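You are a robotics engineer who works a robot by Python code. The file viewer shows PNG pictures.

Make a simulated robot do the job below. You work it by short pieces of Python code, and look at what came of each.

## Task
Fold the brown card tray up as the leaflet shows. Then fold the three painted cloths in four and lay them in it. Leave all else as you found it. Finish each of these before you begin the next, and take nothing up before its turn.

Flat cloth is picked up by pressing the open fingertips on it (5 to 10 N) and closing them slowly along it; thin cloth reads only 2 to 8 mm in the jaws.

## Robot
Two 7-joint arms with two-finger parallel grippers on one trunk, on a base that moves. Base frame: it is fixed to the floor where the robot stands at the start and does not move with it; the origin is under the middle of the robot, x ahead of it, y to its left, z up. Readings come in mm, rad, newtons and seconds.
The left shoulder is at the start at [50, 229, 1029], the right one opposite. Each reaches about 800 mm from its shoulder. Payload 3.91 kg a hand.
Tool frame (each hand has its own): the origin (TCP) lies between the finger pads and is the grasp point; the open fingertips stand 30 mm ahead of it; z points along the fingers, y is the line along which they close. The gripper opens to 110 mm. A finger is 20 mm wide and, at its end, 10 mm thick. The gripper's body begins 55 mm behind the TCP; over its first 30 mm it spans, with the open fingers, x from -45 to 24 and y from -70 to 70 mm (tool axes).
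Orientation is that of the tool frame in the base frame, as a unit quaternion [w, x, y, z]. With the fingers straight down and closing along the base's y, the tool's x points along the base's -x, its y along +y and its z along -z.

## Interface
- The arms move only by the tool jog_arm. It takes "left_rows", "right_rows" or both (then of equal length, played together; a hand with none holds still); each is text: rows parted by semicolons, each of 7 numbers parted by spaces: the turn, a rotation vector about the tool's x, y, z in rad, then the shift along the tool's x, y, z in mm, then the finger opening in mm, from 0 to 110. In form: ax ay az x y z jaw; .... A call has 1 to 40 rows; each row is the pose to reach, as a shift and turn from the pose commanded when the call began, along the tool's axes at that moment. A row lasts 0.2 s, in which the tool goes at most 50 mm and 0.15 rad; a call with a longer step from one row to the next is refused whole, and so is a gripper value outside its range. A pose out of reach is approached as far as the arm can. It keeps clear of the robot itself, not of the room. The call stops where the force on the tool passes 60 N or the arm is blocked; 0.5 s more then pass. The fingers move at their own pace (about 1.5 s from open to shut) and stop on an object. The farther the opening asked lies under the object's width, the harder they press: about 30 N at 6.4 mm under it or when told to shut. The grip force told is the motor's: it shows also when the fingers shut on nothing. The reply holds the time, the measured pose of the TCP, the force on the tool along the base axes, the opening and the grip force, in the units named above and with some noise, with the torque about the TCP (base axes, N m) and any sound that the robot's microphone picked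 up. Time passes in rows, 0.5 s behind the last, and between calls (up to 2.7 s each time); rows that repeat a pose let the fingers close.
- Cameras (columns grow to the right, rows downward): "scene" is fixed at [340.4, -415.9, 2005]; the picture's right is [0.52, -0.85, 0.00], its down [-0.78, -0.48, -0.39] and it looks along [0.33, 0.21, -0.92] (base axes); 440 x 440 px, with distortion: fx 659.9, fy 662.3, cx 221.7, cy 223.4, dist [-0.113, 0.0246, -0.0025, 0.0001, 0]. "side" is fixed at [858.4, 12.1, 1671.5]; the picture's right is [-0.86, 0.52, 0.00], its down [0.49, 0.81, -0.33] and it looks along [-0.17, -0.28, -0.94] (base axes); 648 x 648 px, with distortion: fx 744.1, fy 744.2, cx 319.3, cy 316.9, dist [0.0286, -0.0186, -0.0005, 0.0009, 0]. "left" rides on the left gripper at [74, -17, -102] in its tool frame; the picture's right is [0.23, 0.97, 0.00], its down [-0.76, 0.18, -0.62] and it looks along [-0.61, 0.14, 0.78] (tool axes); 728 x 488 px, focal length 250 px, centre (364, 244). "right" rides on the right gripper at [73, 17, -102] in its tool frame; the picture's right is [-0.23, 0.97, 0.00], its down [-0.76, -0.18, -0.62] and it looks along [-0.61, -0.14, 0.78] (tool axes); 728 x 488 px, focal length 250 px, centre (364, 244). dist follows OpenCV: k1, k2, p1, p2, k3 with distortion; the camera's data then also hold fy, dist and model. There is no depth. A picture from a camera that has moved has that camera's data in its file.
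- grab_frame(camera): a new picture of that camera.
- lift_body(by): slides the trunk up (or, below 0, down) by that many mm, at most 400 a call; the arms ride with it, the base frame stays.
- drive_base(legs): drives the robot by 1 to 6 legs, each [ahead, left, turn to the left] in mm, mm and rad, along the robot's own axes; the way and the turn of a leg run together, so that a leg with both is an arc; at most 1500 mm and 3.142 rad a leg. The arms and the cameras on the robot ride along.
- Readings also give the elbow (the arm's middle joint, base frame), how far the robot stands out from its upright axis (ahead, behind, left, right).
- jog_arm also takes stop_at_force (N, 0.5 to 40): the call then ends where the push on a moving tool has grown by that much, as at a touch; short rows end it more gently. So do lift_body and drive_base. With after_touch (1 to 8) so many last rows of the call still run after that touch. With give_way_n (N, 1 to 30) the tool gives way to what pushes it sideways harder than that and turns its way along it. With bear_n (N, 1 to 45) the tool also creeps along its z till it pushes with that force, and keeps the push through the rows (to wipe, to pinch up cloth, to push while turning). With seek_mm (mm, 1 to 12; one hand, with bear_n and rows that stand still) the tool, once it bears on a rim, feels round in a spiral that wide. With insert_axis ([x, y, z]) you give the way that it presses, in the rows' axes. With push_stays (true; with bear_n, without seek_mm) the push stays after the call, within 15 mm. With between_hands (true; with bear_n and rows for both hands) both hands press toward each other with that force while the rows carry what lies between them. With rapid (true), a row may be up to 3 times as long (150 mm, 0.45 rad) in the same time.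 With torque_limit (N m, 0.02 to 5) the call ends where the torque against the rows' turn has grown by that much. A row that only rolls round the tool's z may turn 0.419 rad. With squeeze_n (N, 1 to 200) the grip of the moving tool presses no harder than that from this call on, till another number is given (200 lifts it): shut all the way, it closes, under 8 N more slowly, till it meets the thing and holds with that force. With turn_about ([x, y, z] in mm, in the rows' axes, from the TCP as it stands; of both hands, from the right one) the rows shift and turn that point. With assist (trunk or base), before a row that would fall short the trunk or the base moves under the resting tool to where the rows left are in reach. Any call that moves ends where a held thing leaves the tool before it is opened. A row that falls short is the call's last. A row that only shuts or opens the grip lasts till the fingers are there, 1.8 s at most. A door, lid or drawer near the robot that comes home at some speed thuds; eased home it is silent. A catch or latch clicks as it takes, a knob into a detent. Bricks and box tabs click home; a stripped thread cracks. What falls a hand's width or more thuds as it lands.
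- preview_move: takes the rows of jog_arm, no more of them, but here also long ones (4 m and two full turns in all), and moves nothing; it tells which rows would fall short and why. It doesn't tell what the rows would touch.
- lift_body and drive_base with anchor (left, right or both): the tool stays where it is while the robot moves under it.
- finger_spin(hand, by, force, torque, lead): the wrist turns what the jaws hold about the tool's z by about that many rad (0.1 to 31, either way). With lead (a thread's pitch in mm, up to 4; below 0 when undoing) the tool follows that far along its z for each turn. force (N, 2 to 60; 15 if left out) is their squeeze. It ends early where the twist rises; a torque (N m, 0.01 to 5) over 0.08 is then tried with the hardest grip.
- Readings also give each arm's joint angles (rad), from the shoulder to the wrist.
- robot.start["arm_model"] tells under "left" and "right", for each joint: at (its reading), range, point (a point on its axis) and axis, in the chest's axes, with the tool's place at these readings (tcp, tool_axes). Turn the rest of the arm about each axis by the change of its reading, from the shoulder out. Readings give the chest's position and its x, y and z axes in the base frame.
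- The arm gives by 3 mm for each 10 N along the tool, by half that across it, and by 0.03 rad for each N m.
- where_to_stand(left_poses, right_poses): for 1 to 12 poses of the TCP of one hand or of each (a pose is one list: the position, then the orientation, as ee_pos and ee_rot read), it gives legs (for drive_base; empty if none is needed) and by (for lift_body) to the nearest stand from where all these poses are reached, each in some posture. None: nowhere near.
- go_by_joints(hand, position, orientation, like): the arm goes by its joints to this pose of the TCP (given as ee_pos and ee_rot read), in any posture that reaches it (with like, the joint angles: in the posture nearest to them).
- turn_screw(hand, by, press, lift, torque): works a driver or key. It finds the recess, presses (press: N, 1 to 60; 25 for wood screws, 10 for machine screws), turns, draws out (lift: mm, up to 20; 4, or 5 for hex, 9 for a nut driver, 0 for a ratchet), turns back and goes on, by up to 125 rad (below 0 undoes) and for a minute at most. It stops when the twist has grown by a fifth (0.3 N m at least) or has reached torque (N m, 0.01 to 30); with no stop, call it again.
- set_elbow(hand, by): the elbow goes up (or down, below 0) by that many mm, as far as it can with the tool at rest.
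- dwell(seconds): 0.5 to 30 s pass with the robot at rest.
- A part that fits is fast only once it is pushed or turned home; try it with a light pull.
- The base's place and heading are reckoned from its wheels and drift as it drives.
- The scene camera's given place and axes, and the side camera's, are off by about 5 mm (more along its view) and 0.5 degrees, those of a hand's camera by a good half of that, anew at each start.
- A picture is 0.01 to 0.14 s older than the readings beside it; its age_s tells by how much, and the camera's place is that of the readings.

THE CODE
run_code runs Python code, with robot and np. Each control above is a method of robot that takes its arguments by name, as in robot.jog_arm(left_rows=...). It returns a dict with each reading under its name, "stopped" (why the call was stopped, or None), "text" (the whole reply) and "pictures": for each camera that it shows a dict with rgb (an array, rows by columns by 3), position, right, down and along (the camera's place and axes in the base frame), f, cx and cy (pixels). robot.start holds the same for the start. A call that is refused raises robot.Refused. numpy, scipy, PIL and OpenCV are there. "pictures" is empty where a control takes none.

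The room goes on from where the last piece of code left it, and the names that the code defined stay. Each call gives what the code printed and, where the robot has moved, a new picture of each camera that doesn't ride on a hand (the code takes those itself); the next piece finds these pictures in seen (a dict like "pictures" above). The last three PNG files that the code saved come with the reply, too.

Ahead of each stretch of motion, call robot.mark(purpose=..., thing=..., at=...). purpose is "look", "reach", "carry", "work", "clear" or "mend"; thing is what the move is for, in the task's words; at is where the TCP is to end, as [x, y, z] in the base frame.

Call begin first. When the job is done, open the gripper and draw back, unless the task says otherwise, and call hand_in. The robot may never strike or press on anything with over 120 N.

Request:
begin()

```text
The code runs in /workdir/runs/start0.
time: 0.0
left_ee_pos: [413.3, 62.8, 975.0]
left_ee_rot: [-0.002, -0.003, 1.0, 0.002]
left_ft_force: [0.0, 0.0, 0.0]
left_torque: [0.0, 0.0, 0.0]
left_grip_width: 110.0
left_finger_force: 0.1
left_joint angles: [1.881, 0.447, -1.513, 1.745, -1.257, 1.712, -1.81]
left_elbow: [324.0, 345.2, 1118.1]
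right_ee_pos: [356.0, -322.0, 950.9]
right_ee_rot: [0.003, 0.001, 1.0, 0.002]
right_ft_force: [0.0, 0.0, 0.0]
right_torque: [0.0, 0.0, 0.0]
right_grip_width: 110.0
right_finger_force: 0.0
right_joint angles: [-0.291, 2.072, 0.452, 2.101, -1.098, 1.424, -2.457]
right_elbow: [112.1, -497.0, 1174.1]
trunk travel left (down, up): [-249.0, 254.0]
robot x, y, heading: [-0.9, 0.3, 0.002]
stands out: [460.0, 300.0, 400.0, 570.0]
chest position: [-0.0, -0.1, 1029.0]
chest axes: [[1.0, 0.0, 0.0], [0.0, 1.0, 0.0], [0.0, 0.0, 1.0]]
at 0 s; pictures: scene, side
```

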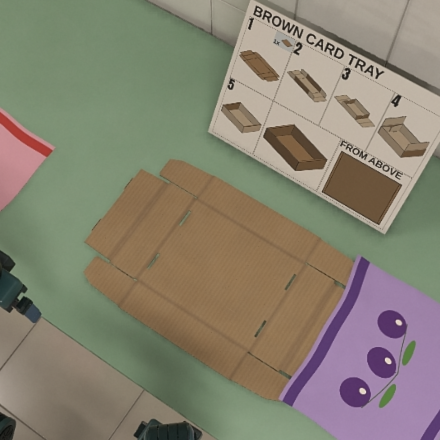

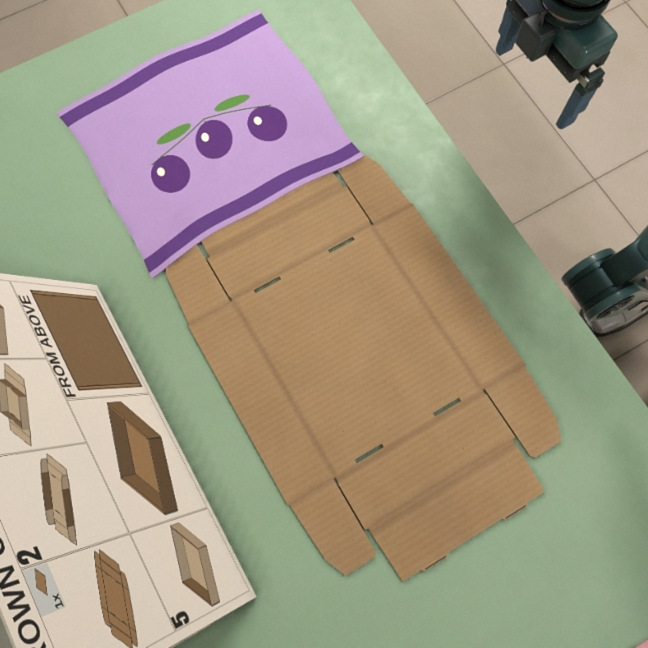

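```python
import numpy as np, cv2, os, json
from PIL import Image
print(robot.start.keys())
print(robot.start['text'])
print(robot.start['arm_model'])
pics={}
for c in ['scene','side','left','right']:
    r=robot.grab_frame(camera=c)
    p=r['pictures'][c]
    pics[c]=p
    print(c,{k:v for k,v in p.items() if k!='rgb'})
Image.fromarray(pics['left']['rgb']).save('l.png')
Image.fromarray(pics['right']['rgb']).save('r.png')
Image.fromarray(pics['scene']['rgb'][0:250,190:440]).resize((1250,1250),Image.LANCZOS).save('leaf.png')
```

```text
dict_keys(['stopped', 'text', 'time', 'left_ee_pos', 'left_ee_rot', 'left_ft_force', 'left_torque', 'left_grip_width', 'left_finger_force', 'left_joint angles', 'left_elbow', 'right_ee_pos', 'right_ee_rot', 'right_ft_force', 'right_torque', 'right_grip_width', 'right_finger_force', 'right_joint angles', 'right_elbow', 'trunk travel left (down, up)', 'robot x, y, heading', 'stands out', 'chest position', 'chest axes', 'pictures', 'arm_model'])
time: 0.0
left_ee_pos: [413.3, 62.8, 975.0]
left_ee_rot: [-0.002, -0.003, 1.0, 0.002]
left_ft_force: [0.0, 0.0, 0.0]
left_torque: [0.0, 0.0, 0.0]
left_grip_width: 110.0
left_finger_force: 0.1
left_joint angles: [1.881, 0.447, -1.513, 1.745, -1.257, 1.712, -1.81]
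left_elbow: [324.0, 345.2, 1118.1]
right_ee_pos: [356.0, -322.0, 950.9]
right_ee_rot: [0.003, 0.001, 1.0, 0.002]
right_ft_force: [0.0, 0.0, 0.0]
right_torque: [0.0, 0.0, 0.0]
right_grip_width: 110.0
right_finger_force: 0.0
right_joint angles: [-0.291, 2.072, 0.452, 2.101, -1.098, 1.424, -2.457]
right_elbow: [112.1, -497.0, 1174.1]
trunk travel left (down, up): [-249.0, 254.0]
robot x, y, heading: [-0.9, 0.3, 0.002]
stands out: [460.0, 300.0, 400.0, 570.0]
chest position: [-0.0, -0.1, 1029.0]
chest axes: [[1.0, 0.0, 0.0], [0.0, 1.0, 0.0], [0.0, 0.0, 1.0]]
{'left': {'at': [1.88077, 0.44715, -1.51303, 1.74446, -1.25734, 1.71234, -1.80903], 'range': [[-1.15192, 2.96706], [-0.40143, 2.56563], [-2.56563, 2.56563], [0.03491, 2.51327], [-2.86234, 2.86234], [-2.00713, 2.00713], [-3.00197, 3.00197]], 'point': [[50.0, 164.6, 0.0], [50.0, 229.0, 0.0], [129.9, 269.2, 25.6], [324.1, 345.0, 89.0], [365.3, 258.1, 108.1], [414.1, 62.0, 135.9], [413.9, 62.3, 80.9]], 'axis': [[0.0, -1.0, 0.0], [-0.305, 0.0, 0.9523], [-0.8587, -0.4324, -0.2751], [0.3283, -0.052, -0.9431], [-0.2391, 0.9614, -0.1363], [0.9705, 0.2411, -0.0025], [0.0036, -0.0042, 1.0]], 'slides': [False, False, False, False, False, False, False], 'tcp': [413.4, 62.8, -54.1], 'tool_axes': [[-1.0, -0.0052, 0.0036], [-0.0052, 1.0, 0.0042], [-0.0036, 0.0042, -1.0]]}, 'right': {'at': [-0.29182, 2.07223, 0.45134, 2.1005, -1.09816, 1.42454, -2.45742], 'range': [[-1.15192, 2.96706], [-0.40143, 2.56563], [-2.56563, 2.56563], [0.03491, 2.51327], [-2.86234, 2.86234], [-2.00713, 2.00713], [-3.00197, 3.00197]], 'point': [[50.0, -164.6, 0.0], [50.0, -229.0, 0.0], [62.9, -310.5, 42.8], [112.3, -496.6, 144.9], [198.3, -449.7, 140.5], [355.1, -322.4, 111.9], [355.4, -322.3, 56.9]], 'axis': [[0.0, -1.0, 0.0], [-0.9577, 0.0, 0.2877], [0.1383, -0.8769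, 0.4604], [-0.1908, 0.4326, 0.8812], [0.7687, 0.6241, -0.14], [-0.6304, 0.7763, -0.001], [0.0051, 0.0029, -1.0]], 'slides': [False, False, False, False, False, False, False], 'tcp': [356.1, -321.9, -78.1], 'tool_axes': [[-1.0, 0.0022, -0.0051], [0.0022, 1.0, 0.0029], [0.0051, 0.0029, -1.0]]}}
scene {'position': array([ 340.4, -415.9, 2005. ]), 'right': array([ 0.5233, -0.8522,  0.    ]), 'down': array([-0.7837, -0.4812, -0.3927]), 'along': array([ 0.3347,  0.2055, -0.9197]), 'f': 659.9, 'cx': 221.7, 'cy': 223.4, 'fy': 662.3, 'dist': array([-1.13e-01,  2.46e-02, -2.50e-03,  1.00e-04,  0.00e+00]), 'model': 'radial', 'age_s': 0.087}
side {'position': array([ 858.4,   12.1, 1671.5]), 'right': array([-0.8552,  0.5184,  0.    ]), 'down': array([ 0.4898,  0.808 , -0.3276]), 'along': array([-0.1698, -0.2801, -0.9448]), 'f': 744.1, 'cx': 319.3, 'cy': 316.9, 'fy': 744.2, 'dist': array([ 0.0286, -0.0186, -0.0005,  0.0009,  0.    ]), 'model': 'radial', 'age_s': 0.089}
left {'position': array([ 340.7,   45.5, 1077.6]), 'right': array([-0.2329,  0.9724,  0.0063]), 'down': array([0.7627, 0.1786, 0.6216]), 'along': array([ 0.6033,  0.1495, -0.7833]), 'f': 250.2, 'cx': 364.0, 'cy': 244.0, 'age_s': 0.046}
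right {'position': array([ 282.5, -306. , 1052.7]), 'right': array([0.2286, 0.9735, 0.0055]), 'down': array([ 0.758 , -0.1815,  0.6265]), 'along': array([ 0.6109, -0.1391, -0.7793]), 'f': 250.2, 'cx': 364.0, 'cy': 244.0, 'age_s': 0.028}
at 0 s; pictures: l.png, r.png, leaf.png
```

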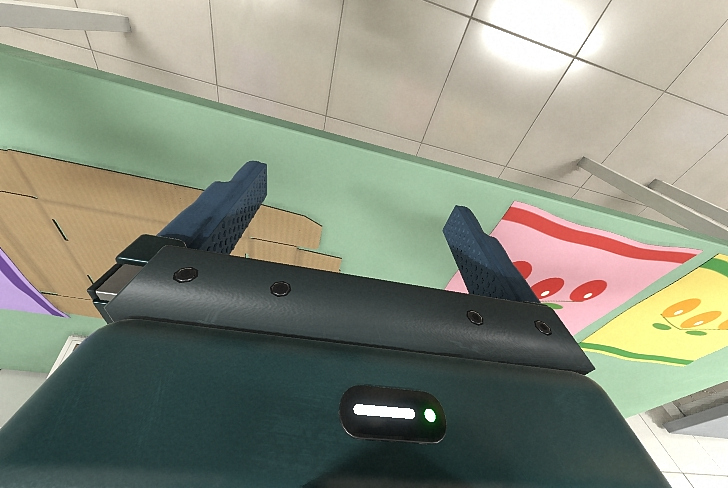

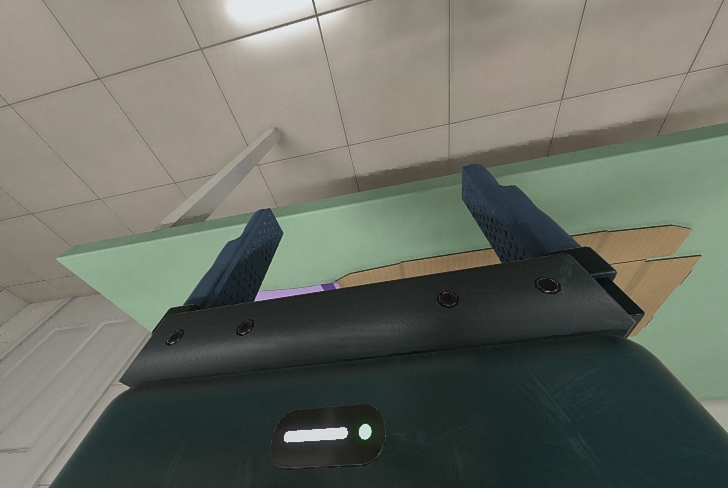

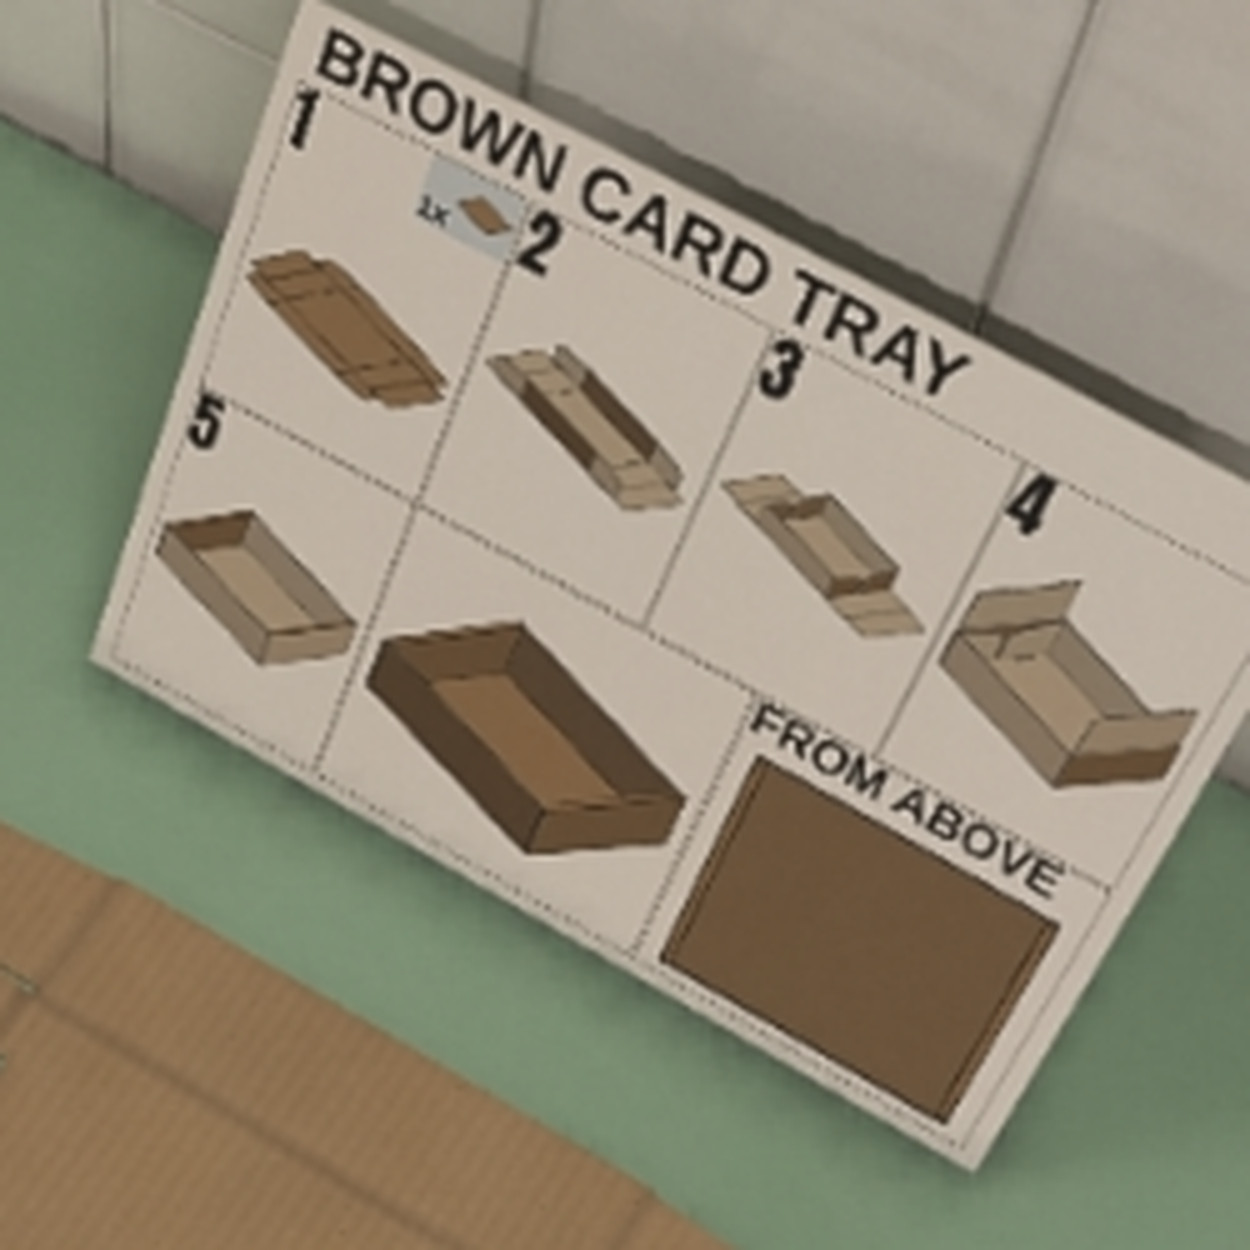

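```python
from scipy.spatial.transform import Rotation as Rot
def KD(p):
    K=np.array([[p['f'],0,p['cx']],[0,p.get('fy',p['f']),p['cy']],[0,0,1.]])
    D=np.array(p.get('dist',np.zeros(5)),float)
    R=np.array([p['right'],p['down'],p['along']],float)
    U,S,Vt=np.linalg.svd(R);R=U@Vt
    return K,D,R,np.array(p['position'],float)
def ray(p,uv):
    K,D,R,c=KD(p)
    n=cv2.undistortPoints(np.array([[uv]],float),K,D)[0,0]
    d=R.T@np.array([n[0],n[1],1.]);return c,d/np.linalg.norm(d)
def onz(p,uv,z):
    c,d=ray(p,uv);return c+d*(z-c[2])/d[2]
def proj(p,P):
    K,D,R,c=KD(p)
    P=np.asarray(P,float).reshape(-1,3)
    Q=(P-c)@R.T
    x=Q[:,0]/Q[:,2];y=Q[:,1]/Q[:,2];r2=x*x+y*y
    k=1+D[0]*r2+D[1]*r2*r2+D[4]*r2**3
    xd=x*k+2*D[2]*x*y+D[3]*(r2+2*x*x);yd=y*k+D[2]*(r2+2*y*y)+2*D[3]*x*y
    uv=np.stack([K[0,0]*xd+K[0,2],K[1,1]*yd+K[1,2]],1)
    uv[(Q[:,2]<=0)]=-1e4
    if D[0]!=0: uv[r2>1.0]=-1e4
    return uv
def tri(obs):
    A=np.zeros((3,3));b=np.zeros(3);rs=[]
    for p,uv in obs:
        c,d=ray(p,uv);M=np.eye(3)-np.outer(d,d);A+=M;b+=M@c;rs.append((c,M))
    X=np.linalg.solve(A,b)
    return X,[round(float(np.linalg.norm(M@(X-c))),1) for c,M in rs]
def ortho(p,z,x0,x1,y0,y1,s=1.0,grid=50):
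    # picture: up = +x, left = +y
    xs=np.arange(x1,x0,-1/s);ys=np.arange(y1,y0,-1/s)
    Y,X=np.meshgrid(ys,xs)
    uv=proj(p,np.stack([X.ravel(),Y.ravel(),np.full(X.size,z)],1)).reshape(X.shape+(2,)).astype(np.float32)
    im=cv2.remap(p['rgb'],uv[...,0],uv[...,1],cv2.INTER_CUBIC).copy()
    if grid:
        for x in range(int(np.ceil(x0/grid)*grid),int(x1),grid):
            v=int((x1-x)*s);cv2.line(im,(0,v),(8,v),(255,255,0),1);cv2.putText(im,str(x),(10,v+4),0,0.4,(255,255,0),1)
        for y in range(int(np.ceil(y0/grid)*grid),int(y1),grid):
            u=int((y1-y)*s);cv2.line(im,(u,0),(u,8),(255,255,0),1);cv2.putText(im,str(y),(u-14,20),0,0.4,(255,255,0),1)
        for x in range(int(np.ceil(x0/grid)*grid),int(x1),grid):
            for y in range(int(np.ceil(y0/grid)*grid),int(y1),grid):
                cv2.circle(im,(int((y1-y)*s),int((x1-x)*s)),1,(0,0,255),-1)
    return im
def save(im,n): Image.fromarray(np.ascontiguousarray(im)).save(n)
def crop(p,u0,v0,u1,v1,s,n=None):
    im=cv2.resize(p['rgb'][v0:v1,u0:u1],None,fx=s,fy=s,interpolation=cv2.INTER_CUBIC)
    if n: save(im,n)
    return im
S,C=pics['side'],pics['scene']
for a,b in [((369.5,453),(184,219)),((447,407),(153,261)),((267,285),(290,282)),((341,245),(260,328)),((149,277),(361,256)),((364,156),(281,401)),((403,582),(141,170)),((544,492),(85,241))]:
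    print(tri([(S,a),(C,b)]))
crop(S,130,140,580,600,3,'a.png')
crop(C,70,140,380,420,4,'b.png')
```

```text
(array([742.60904139, -75.68113981, 806.25444599]), [4.8, 4.8])
(array([636.36129448, -73.47654577, 810.3743622 ]), [4.7, 4.7])
(array([ 739.37038469, -319.12019054,  802.83475137]), [4.5, 4.5])
(array([ 631.63924515, -315.96194153,  806.39604813]), [4.0, 4.0])
(array([ 861.69850902, -411.52840582,  791.35292516]), [5.3, 5.3])
(array([ 535.92109784, -414.61272714,  799.63685133]), [5.5, 5.5])
(array([787.37714194,  59.8488324 , 807.13057021]), [6.2, 6.2])
(array([599.79835412,  62.30085091, 814.84683321]), [5.2, 5.2])
at 0 s; pictures: a.png, b.png
```

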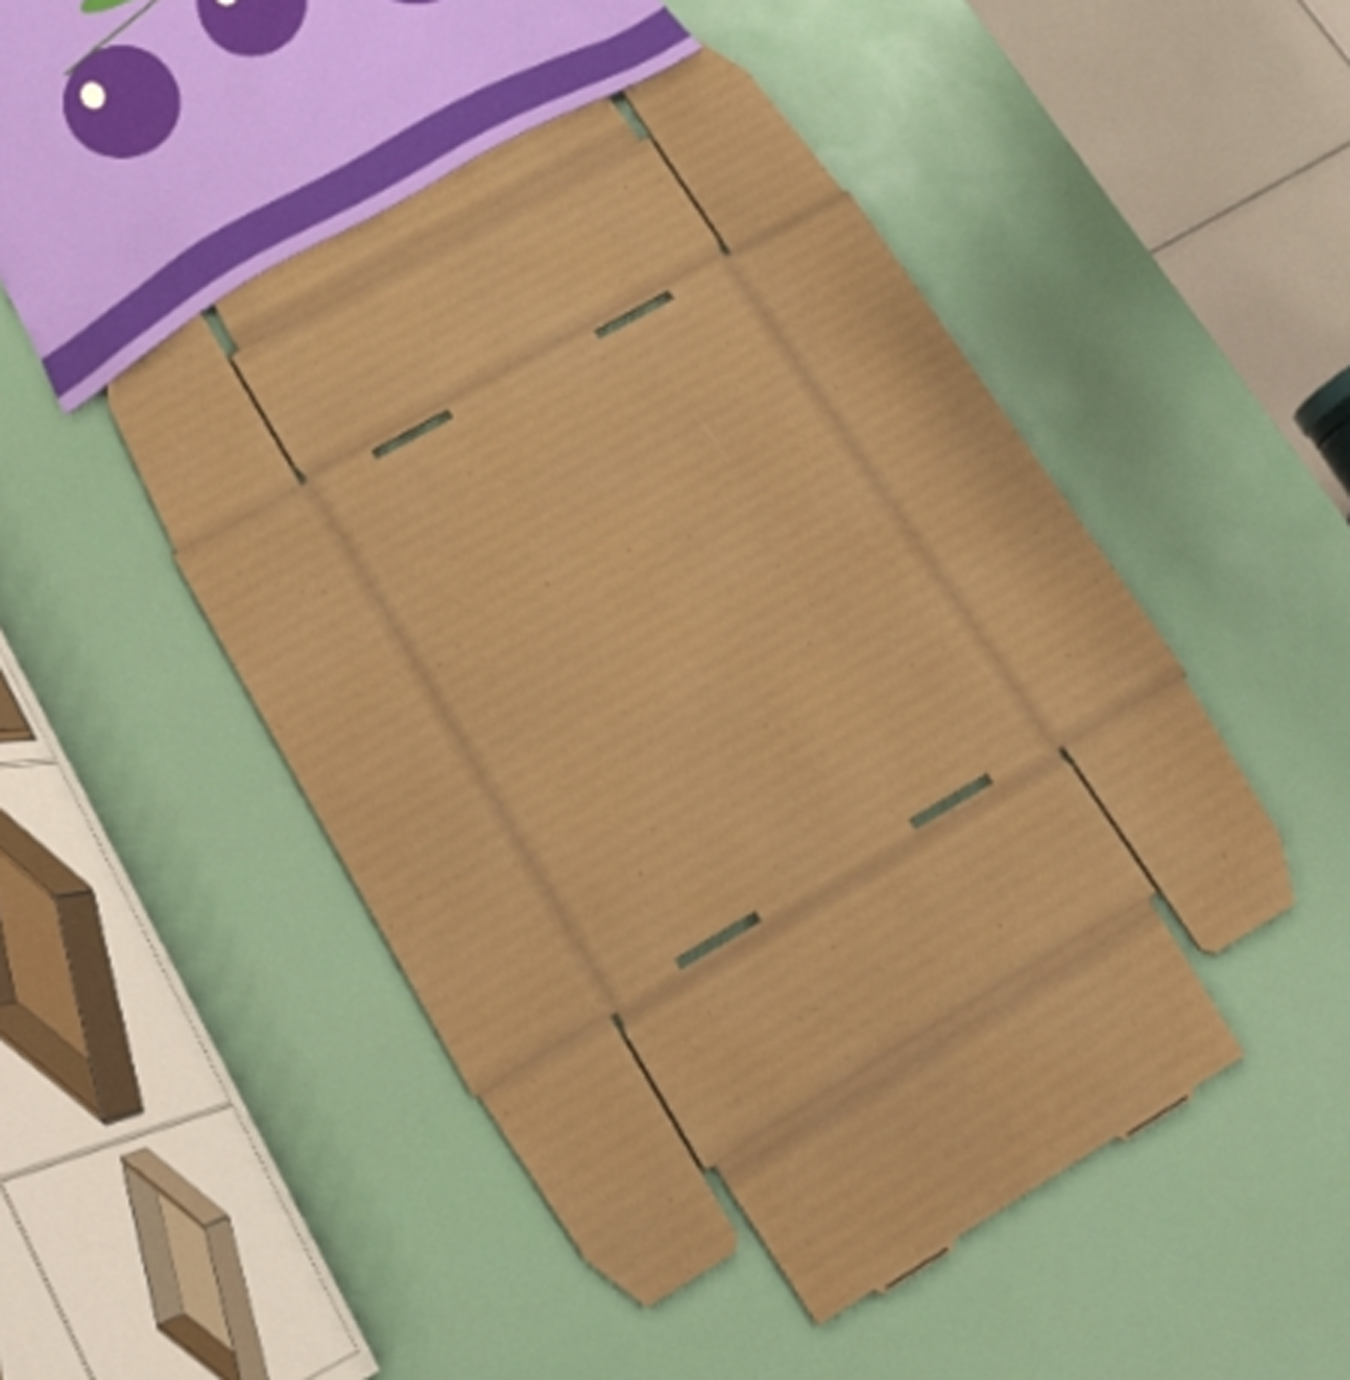

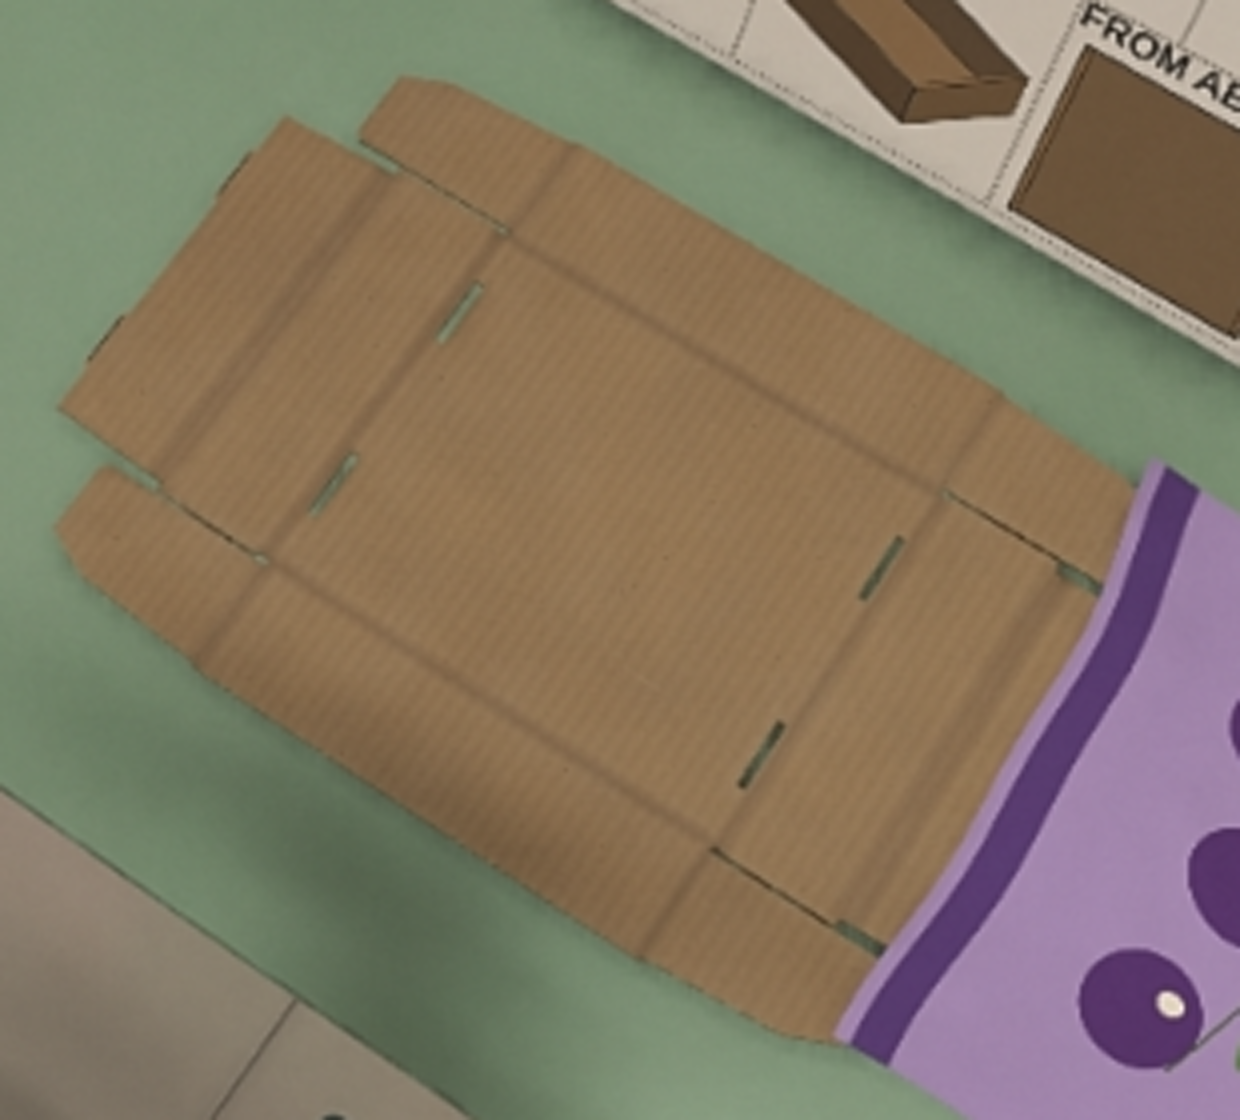

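```python
L,R_=pics['left'],pics['right']
a=ortho(S,795,350,1150,-800,300,0.9)
b=ortho(C,795,350,1150,-800,600,0.9)
save(np.hstack([a]),'a.png');save(b,'b.png')
c=ortho(L,795,300,1150,-600,1100,0.8);d=ortho(R_,795,300,800,-1100,600,0.8)
save(np.vstack([c,d]),'c.png')
```

```text
at 0 s; pictures: a.png, b.png, c.png
```

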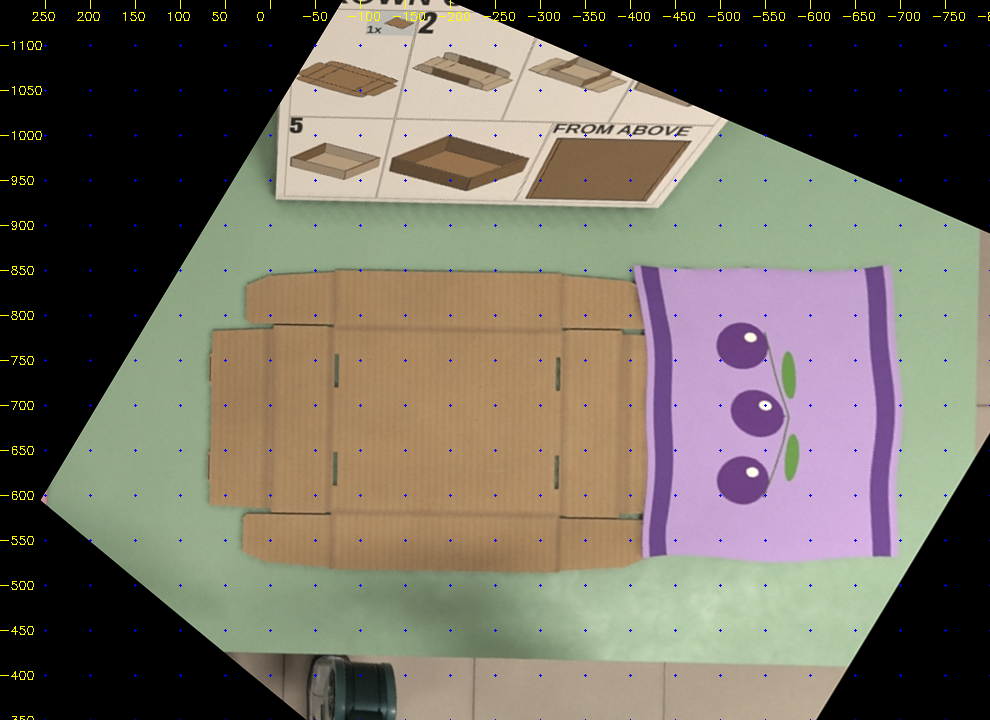

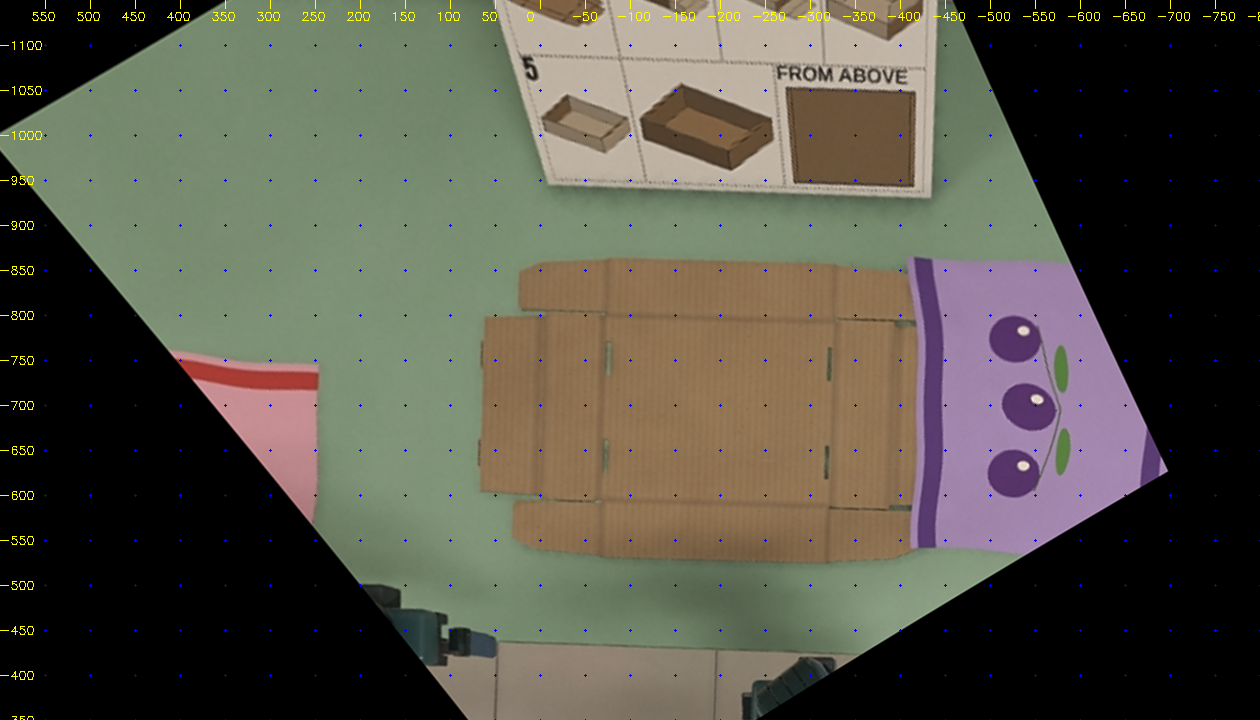

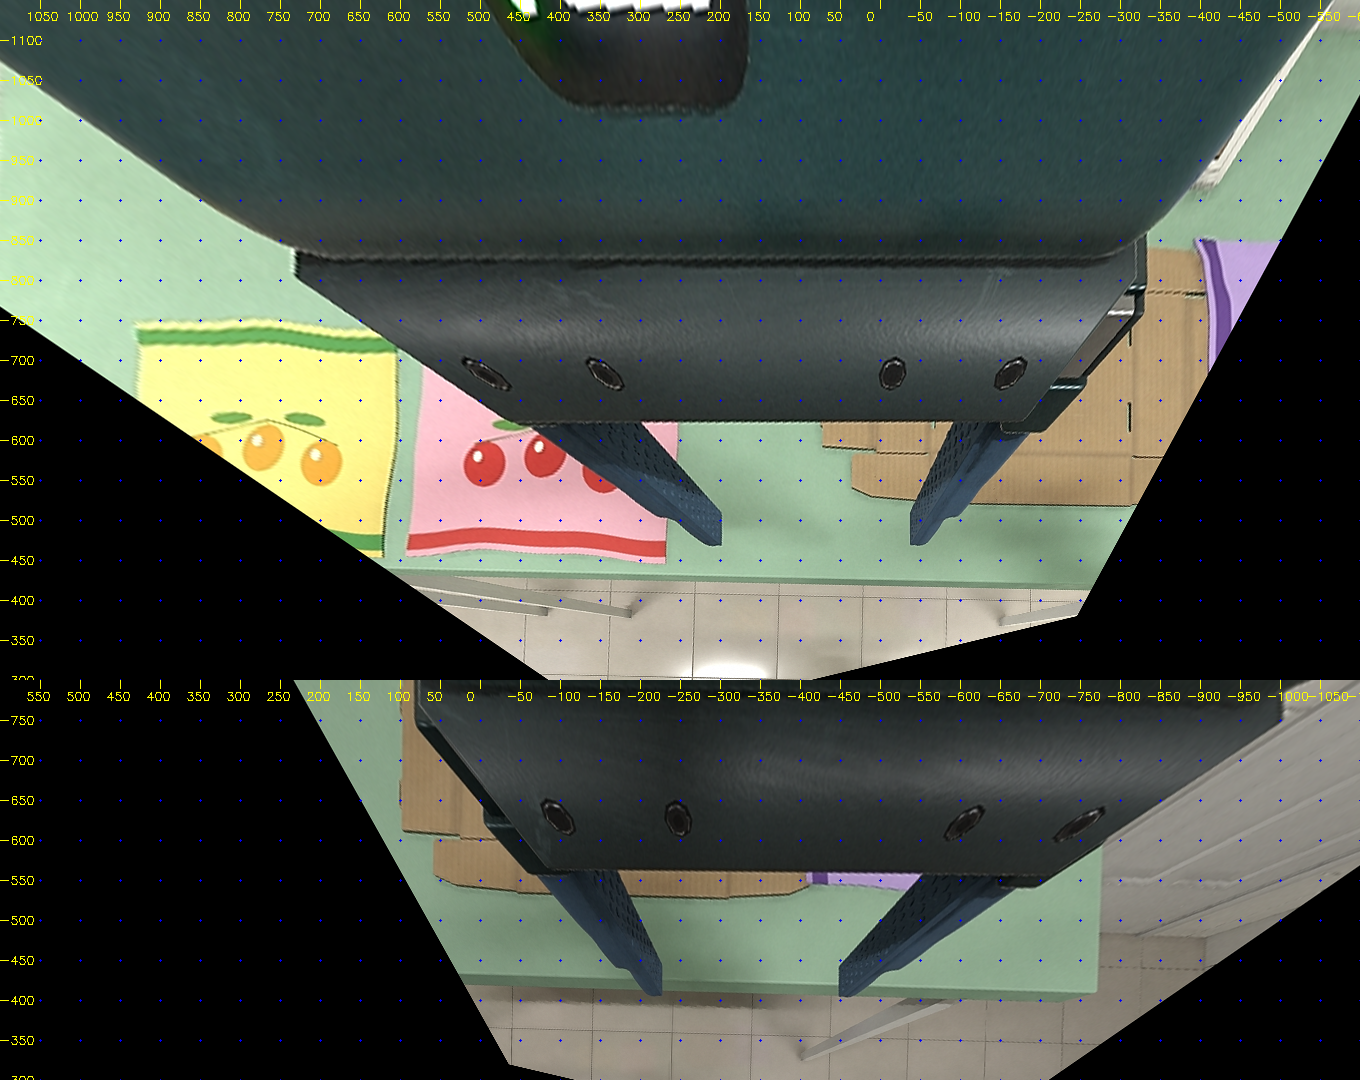

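```python
def grab(c,n=6):
    ps=[robot.grab_frame(camera=c)['pictures'][c] for i in range(n)]
    p=dict(ps[-1]);p['rgb']=np.clip(np.mean([q['rgb'].astype(float) for q in ps],0)+.5,0,255).astype(np.uint8)
    for k in ['position','right','down','along']: p[k]=np.mean([q[k] for q in ps],0)
    return p
S0,C0,L0,R0=[grab(c) for c in ['side','scene','left','right']]
def zc(p,u0,v0,u1,v1,s,n=None,step=10):
    im=crop(p,u0,v0,u1,v1,s).copy()
    for u in range((u0//step+1)*step,u1,step):
        x=int((u-u0+.5)*s-.5);cv2.line(im,(x,0),(x,6),(255,255,0),1)
        if (u//step)%2==0: cv2.putText(im,str(u),(x-12,18),0,0.4,(255,255,0),1)
    for v in range((v0//step+1)*step,v1,step):
        y=int((v-v0+.5)*s-.5);cv2.line(im,(0,y),(6,y),(255,255,0),1)
        if (v//step)%2==0: cv2.putText(im,str(v),(8,y+4),0,0.4,(255,255,0),1)
    if n: save(im,n)
    return im
zc(L0,0,130,360,330,4,'a.png')
zc(R0,560,200,720,350,8,'b.png')
zc(R0,240,230,520,320,5,'c.png')
print(robot.grab_frame(camera='left')['text'])
```

```text
taken
at 0 s; pictures: a.png, b.png, c.png
```

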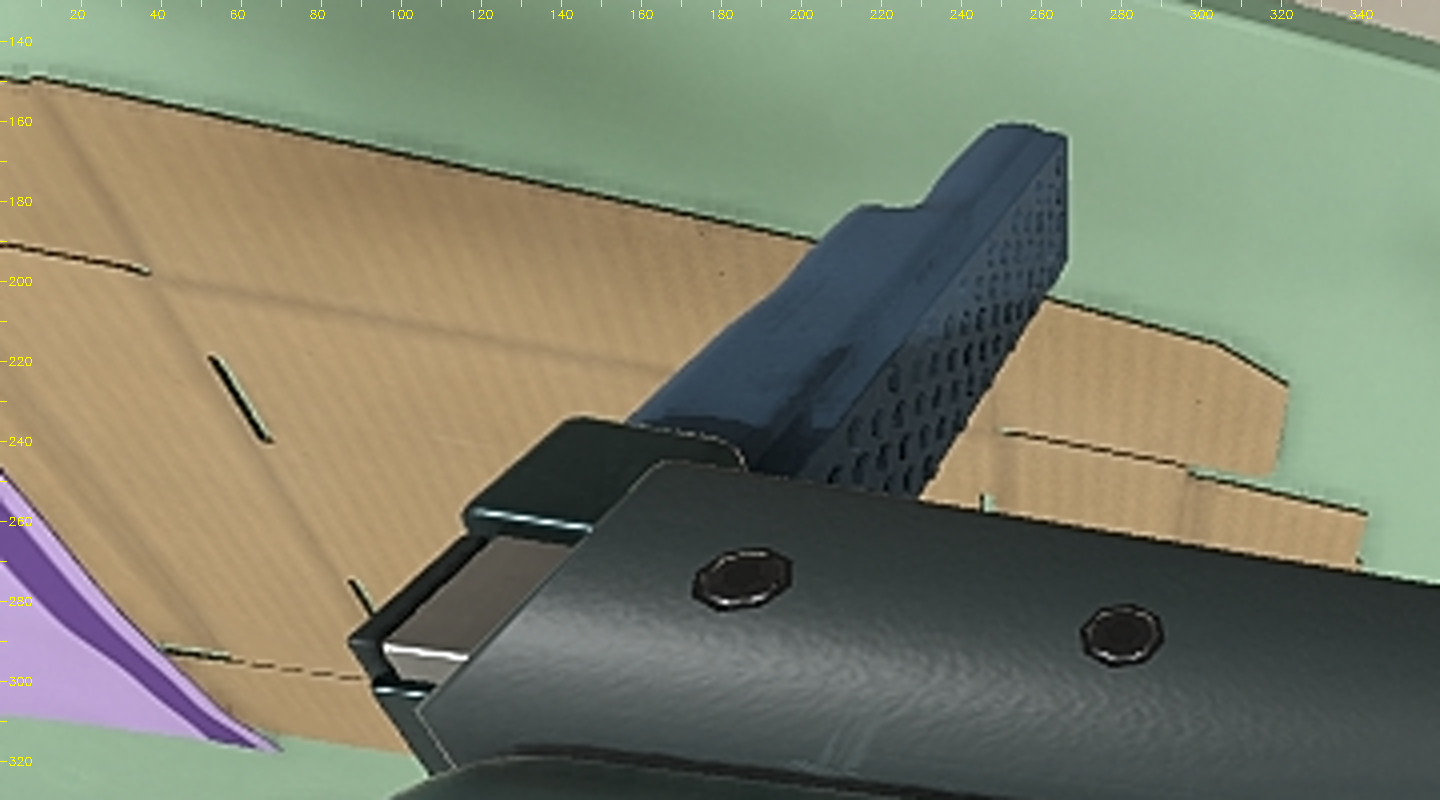

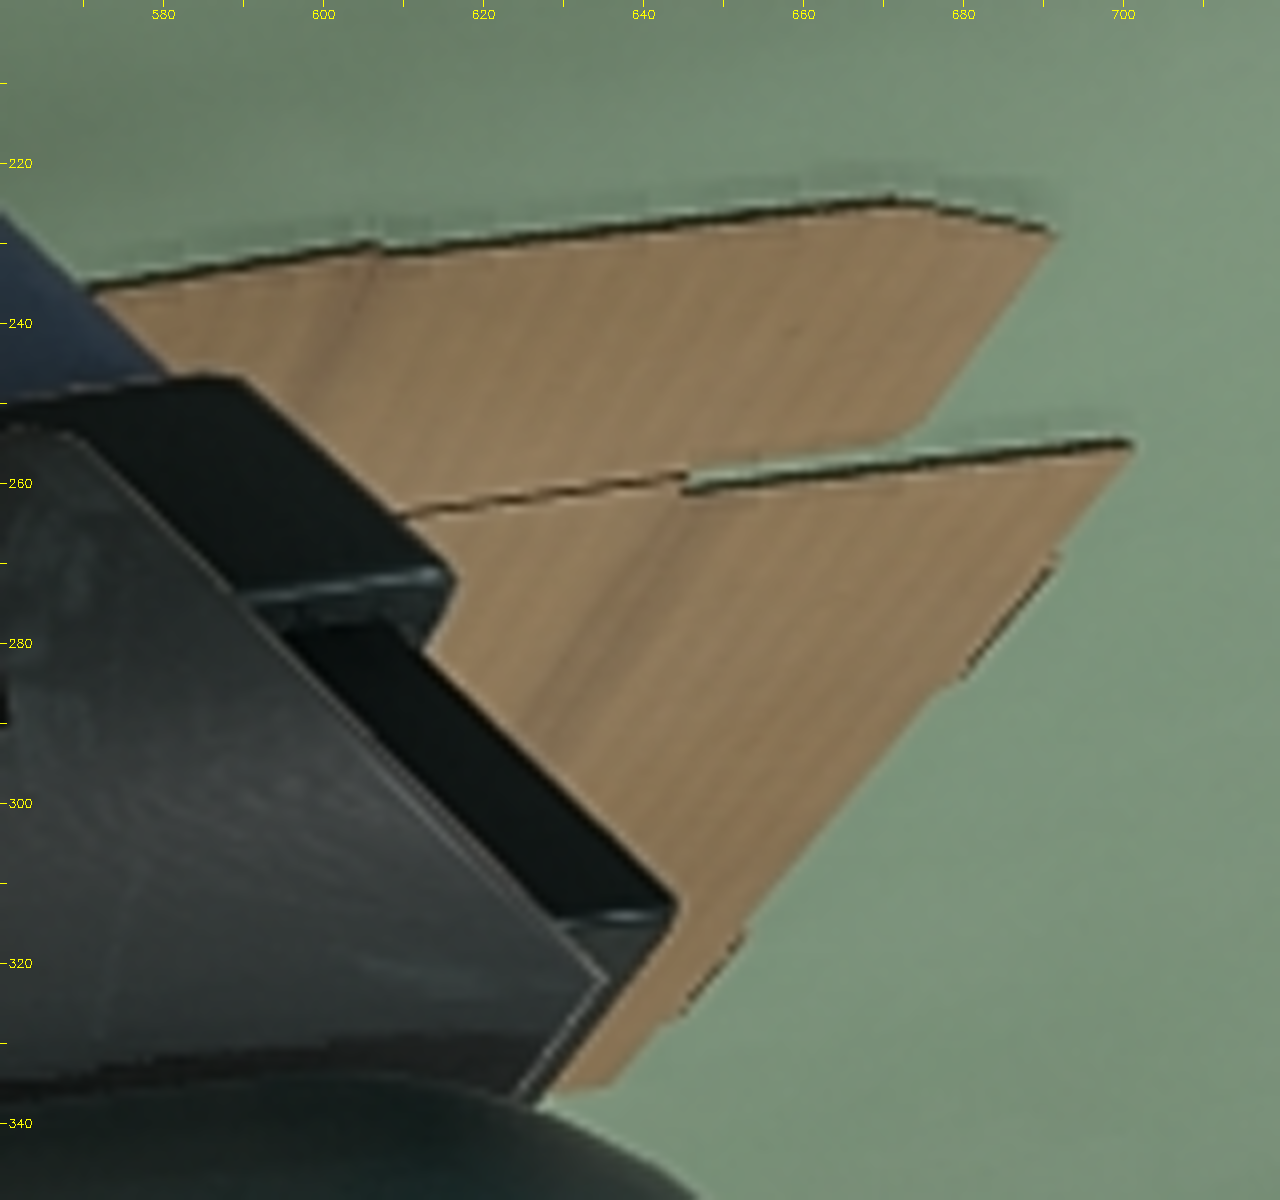

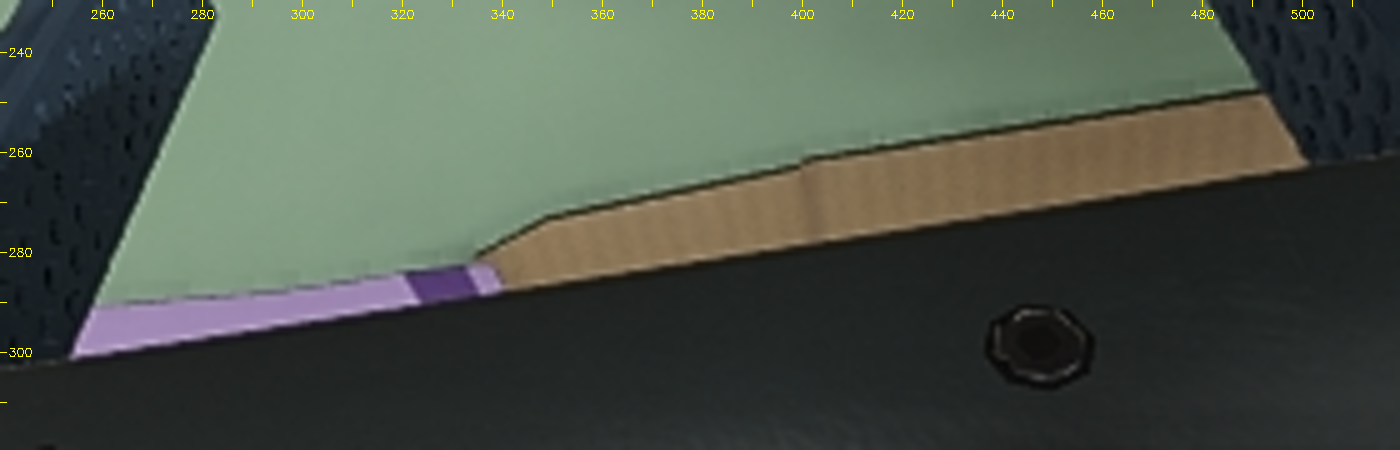

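```python
from scipy.optimize import least_squares
pts={
'innerFL':dict(S=(543.7,490.7),C=(84.1,241.6),L=(341.3,258.3),R=(701.3,255.3)),
'innerBL':dict(S=(402.3,581.7),C=(141.4,168.9),R=(635.5,335.3)),
'earFLtip':dict(S=(561,441.3),C=(83.1,271.6),L=(321.7,226),R=(691.7,229)),
'earFLch':dict(S=(556.3,418.3),C=(89.1,283.4),L=(304.5,215.9),R=(672,225.3)),
'wallFL':dict(S=(525,364.7),C=(118.1,305.9),R=(607,230.7)),
'wallFR':dict(S=(413,203.7),C=(229.9,379.6),L=(9,149.7),R=(400,261.9)),
'floorFR':dict(S=(372,224),C=(247.4,351.9),L=(37.5,197.5)),
'floorFL':dict(S=(483.7,389.3),C=(136.6,280.1),L=(250,237.5)),
'floorBL':dict(S=(334.5,478),C=(196.5,197.7)),
'floorBR':dict(S=(230.5,300.7),C=(305.4,262.6)),
'slotRF':dict(S=(341,244.3),C=(259.9,328.4),L=(59.5,229.3)),
'slotRB':dict(S=(267,284.3),C=(290.1,281.9)),
'slotLF':dict(S=(446.7,406.7),C=(153.1,261.1)),
'slotLB':dict(S=(369,453),C=(184.4,218.1)),
'purpBL':dict(S=(151.7,277.3),C=(358.6,254.4),L=(70,317)),
'wallBL':dict(S=(288.3,505.3),C=(213.5,175.3)),
'wallBR':dict(S=(187.5,324),C=(320.4,238)),
'earBLtip':dict(S=(345,575.5),C=(170.5,158.6)),
'earFRch':dict(S=(379.5,164),C=(264.5,397.5),R=(349,273.3)),
}
cams0=dict(S=S0,C=C0,L=L0,R=R0)
def adj(p,d):
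    q=dict(p);Rm=Rot.from_rotvec(d[3:]).as_matrix()
    q['position']=np.array(p['position'])+d[:3]
    for k in ['right','down','along']: q[k]=Rm@np.array(p[k])
    return q
names=list(pts);X0=np.array([tri([(cams0[c],uv) for c,uv in pts[n].items()])[0] for n in names])
def res(v):
    ds=v[:24].reshape(4,6);X=v[24:].reshape(-1,3)
    cs={k:adj(cams0[k],ds[i]) for i,k in enumerate('SCLR')}
    r=[]
    for n,x in zip(names,X):
        for c,uv in pts[n].items(): r+=list((proj(cs[c],x)[0]-uv)/0.5)
    for i in range(4):
        r+=list(ds[i,:3]/(5 if i<2 else 3.5))+list(ds[i,3:]/np.radians(.5 if i<2 else .35))
    fl=[i for i,n in enumerate(names) if n[:4] in('floo','slot')]
    r+=list((X[fl,2]-X[fl,2].mean())/0.3)
    return np.array(r)
o=least_squares(res,np.r_[np.zeros(24),X0.ravel()],x_scale='jac')
print(o.cost);print(o.x[:24].reshape(4,6).round(4))
for n,x in zip(names,o.x[24:].reshape(-1,3)): print(n,x.round(1))
dS,dC,dL,dR=o.x[:24].reshape(4,6)
```

```text
17.623928855284767
[[-6.4360e-01  6.1980e-01  1.6227e+00  3.0000e-03 -3.0000e-03 -2.2000e-03]
 [-1.4095e+00 -2.7780e-01 -6.4520e-01  3.8000e-03  3.6000e-03  9.8000e-03]
 [-2.7800e-01 -5.6360e-01  3.8015e+00 -6.0000e-04 -3.2000e-03 -3.6000e-03]
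 [ 1.2841e+00  3.9620e-01 -4.2805e+00 -1.0900e-02  6.6000e-03 -8.0000e-04]]
innerFL [593.1  70.6 800.2]
innerBL [785.5  68.  799.7]
earFLtip [541.7  35.2 800.1]
earFLch [530.3  10.6 799.8]
wallFL [522.4 -61.3 799.6]
wallFR [ 517.6 -312.9  799.6]
floorFR [ 578.6 -315.3  800. ]
floorFL [583.2 -61.7 800. ]
floorBL [790.4 -65.9 800. ]
floorBR [ 786.6 -319.1  800. ]
slotRF [ 627.8 -312.5  800. ]
slotRB [ 736.7 -314.1  800. ]
slotLF [632.5 -67.6 800. ]
slotLB [740.8 -69.4 800. ]
purpBL [ 856.6 -399.6  796.9]
wallBL [851.4 -67.4 800.1]
wallBR [ 846.9 -319.8  799.5]
earBLtip [836.3  29.7 800.2]
earFRch [ 522.9 -384.8  800.1]
at 0 s; pictures: none, as the robot has not moved
```

```python
AM=robot.start['arm_model']
def fk(h,q,full=False):
    m=AM[h];R=np.eye(3);t=np.zeros(3);pts_=[];ax=[]
    for i in range(7):
        a=np.array(m['axis'][i],float);a/=np.linalg.norm(a);p=np.array(m['point'][i],float)
        pts_.append(R@p+t);ax.append(R@a)
        Ri=Rot.from_rotvec(a*(q[i]-m['at'][i])).as_matrix()
        t=R@(p-Ri@p)+t;R=R@Ri
    T=np.array(m['tool_axes'],float).T;U,_,V=np.linalg.svd(T);T=U@V
    P=R@np.array(m['tcp'])+t
    return (P,R@T,np.array(pts_),np.array(ax)) if full else (P,R@T)
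def ik(h,P,Rm,q0,it=60,w=0.02):
    m=AM[h];lo,hi=np.array(m['range']).T;q=np.array(q0,float)
    for k in range(it):
        p,R,pt,ax=fk(h,q,True)
        e=np.r_[(P-p)/300,Rot.from_matrix(Rm@R.T).as_rotvec()]
        if np.abs(e).max()<3e-4: break
        J=np.vstack([np.cross(ax,p-pt).T/300,ax.T])
        W=np.ones(7)
        for _ in range(3):
            Jw=J*W;dq=W*(Jw.T@np.linalg.solve(Jw@Jw.T+w*w*np.eye(6),e))
            bad=((q+dq<lo+.03)&(dq<0))|((q+dq>hi-.03)&(dq>0))
            if not (bad&(W>0)).any(): break
            W[bad]=0
        dq*=min(1,0.3/np.abs(dq).max());q=np.clip(q+dq,lo+.02,hi-.02)
    p,R,pt,ax=fk(h,q,True)
    return q,np.linalg.norm(P-p),np.linalg.norm(Rot.from_matrix(Rm@R.T).as_rotvec()),pt
RD=np.diag([-1.,1,-1])
def Rz(d): return Rot.from_euler('z',d,degrees=True).as_matrix()
def Rx(d): return Rot.from_euler('x',d,degrees=True).as_matrix()
def Ry(d): return Rot.from_euler('y',d,degrees=True).as_matrix()
for h in ['left','right']:
    p,R,pt,ax=fk(h,AM[h]['at'],True);print(h,np.linalg.norm(pt[3]-pt[1]),np.linalg.norm(pt[5]-pt[3]),np.linalg.norm(p-pt[5]))
def chk(h,seq,base,cz=1029,q=None):
    q=np.array(AM[h]['at']) if q is None else q
    for n,P,Rm in seq:
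        Pc=np.array(P,float)-np.array([base[0],base[1],cz])
        p0,R0_=fk(h,q)
        rv=Rot.from_matrix(Rm@R0_.T).as_rotvec()
        for s in np.linspace(0,1,8)[1:]:
            q,e,er,pt=ik(h,p0+(Pc-p0)*s,Rot.from_rotvec(rv*s).as_matrix()@R0_,q)
        print(h,n,round(e,1),round(er,2),q.round(2),'elbow',(pt[3]+[base[0],base[1],cz]).round())
    return q
cx,cy=595,-78
for bx,cz in [(170,1029),(200,1100)]:
    base=(bx,cy);print(base,cz)
    chk('right',[('backwall',(cx+135,cy-50,828),Rz(-90)@RD),('backup',(cx+60,cy-50,880),Rz(-90)@RD),('front',(cx-135,cy-50,828),Rz(-90)@RD),('ear',(cx-120,cy-200,840),Rz(-45)@RD),('earB',(cx+120,cy-200,840),Rz(-45)@RD),('end',(cx,cy-230,828),RD),('endup',(cx,cy-70,960),RD),('hold',(cx,cy-60,828),Rx(25)@Rz(-90)@RD)],base,cz)
    chk('left',[('slide',(685,-130,828),Rx(-25)@Rz(90)@RD),('hold',(cx,cy+60,828),Rx(-25)@Rz(90)@RD),('end',(cx,cy+230,828),RD)],base,cz)
def q4(Rm):
    x,y,z,w=Rot.from_matrix(Rm).as_quat();return [w,x,y,z]
print(robot.where_to_stand(right_poses=[[730,-128,828]+q4(Rz(-90)@RD),[460,-128,828]+q4(Rz(-90)@RD)],left_poses=[[685,-130,828]+q4(Rx(-25)@Rz(90)@RD)])['text'])
```

```text
left 310.657061725627 300.6469856825443 190.00297366094037
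right 310.6236629749897 300.64344330119695 190.00328944520933
(170, -78) 1029
right backwall 117.2 0.21 [-1.09  2.53  0.99  1.76 -1.24  1.02 -0.6 ] elbow [ 458. -472. 1141.]
right backup 74.5 0.15 [-1.09  2.53  1.14  1.85 -1.24  1.2  -0.46] elbow [ 458. -470. 1144.]
right front 46.2 0.09 [-1.11  2.53  1.14  2.37 -1.41  1.11  0.08] elbow [ 461. -469. 1139.]
right ear 0.0 0.0 [-1.07  2.16  1.03  2.41 -1.47  1.29 -1.02] elbow [ 389. -555. 1110.]
right earB 35.5 0.07 [-1.12  2.47  0.94  1.58 -1.21  1.18 -1.62] elbow [ 453. -486. 1128.]
right end 0.0 0.0 [-1.08  2.3   0.91  1.95 -1.36  1.2  -2.18] elbow [ 418. -528. 1121.]
right endup 36.8 0.09 [-1.03  2.52  1.31  1.9  -1.14  1.41 -1.93] elbow [ 449. -471. 1160.]
right hold 12.4 0.02 [-1.12  2.53  0.93  1.95 -1.08  0.71 -0.57] elbow [ 462. -471. 1133.]
left slide 0.0 0.0 [ 1.57  0.24 -1.66  1.32 -1.32  1.1  -0.56] elbow [ 526.  204. 1026.]
left hold 0.0 0.0 [ 1.61  0.69 -1.71  1.9  -1.41  1.05 -0.42] elbow [ 471.  334. 1036.]
left end 0.0 0.0 [ 1.69  0.95 -1.76  1.95 -1.54  1.46 -2.15] elbow [ 416.  391. 1049.]
(200, -78) 1100
right backwall 174.2 0.26 [-0.85  2.47  0.67  2.02 -1.21  0.75 -0.57] elbow [ 449. -489. 1253.]
right backup 88.0 0.16 [-1.11  2.48  1.01  2.   -1.34  1.03 -0.37] elbow [ 484. -483. 1205.]
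right front 74.5 0.13 [-1.11  2.52  0.9   2.47 -1.64  0.92  0.17] elbow [ 489. -475. 1205.]
right ear 0.0 0.0 [-1.03  2.33  0.65  2.48 -1.74  0.98 -0.81] elbow [ 448. -524. 1201.]
right earB 32.3 0.06 [-1.12  2.53  0.73  1.67 -1.21  0.95 -1.56] elbow [ 492. -474. 1200.]
right end 0.0 0.0 [-1.07  2.39  0.65  2.04 -1.46  0.92 -2.06] elbow [ 464. -510. 1198.]
right endup 32.4 0.07 [-1.08  2.53  1.21  2.03 -1.24  1.28 -1.83] elbow [ 487. -469. 1218.]
right hold 42.2 0.04 [-1.08  2.53  0.7   2.09 -1.2   0.45 -0.51] elbow [ 488. -474. 1209.]
left slide 0.0 0.0 [ 1.45  0.26 -1.72  1.42 -1.46  0.98 -0.48] elbow [ 552.  213. 1060.]
left hold 0.0 0.0 [ 1.49  0.7  -1.81  1.97 -1.6   0.91 -0.34] elbow [ 498.  337. 1075.]
left end 0.0 0.0 [ 1.64  0.97 -1.93  2.04 -1.68  1.28 -2.06] elbow [ 442.  395. 1106.]
legs: [[225.0, -75.0, 0.0]]
by: 0.0
at 0 s; pictures: scene, side
```

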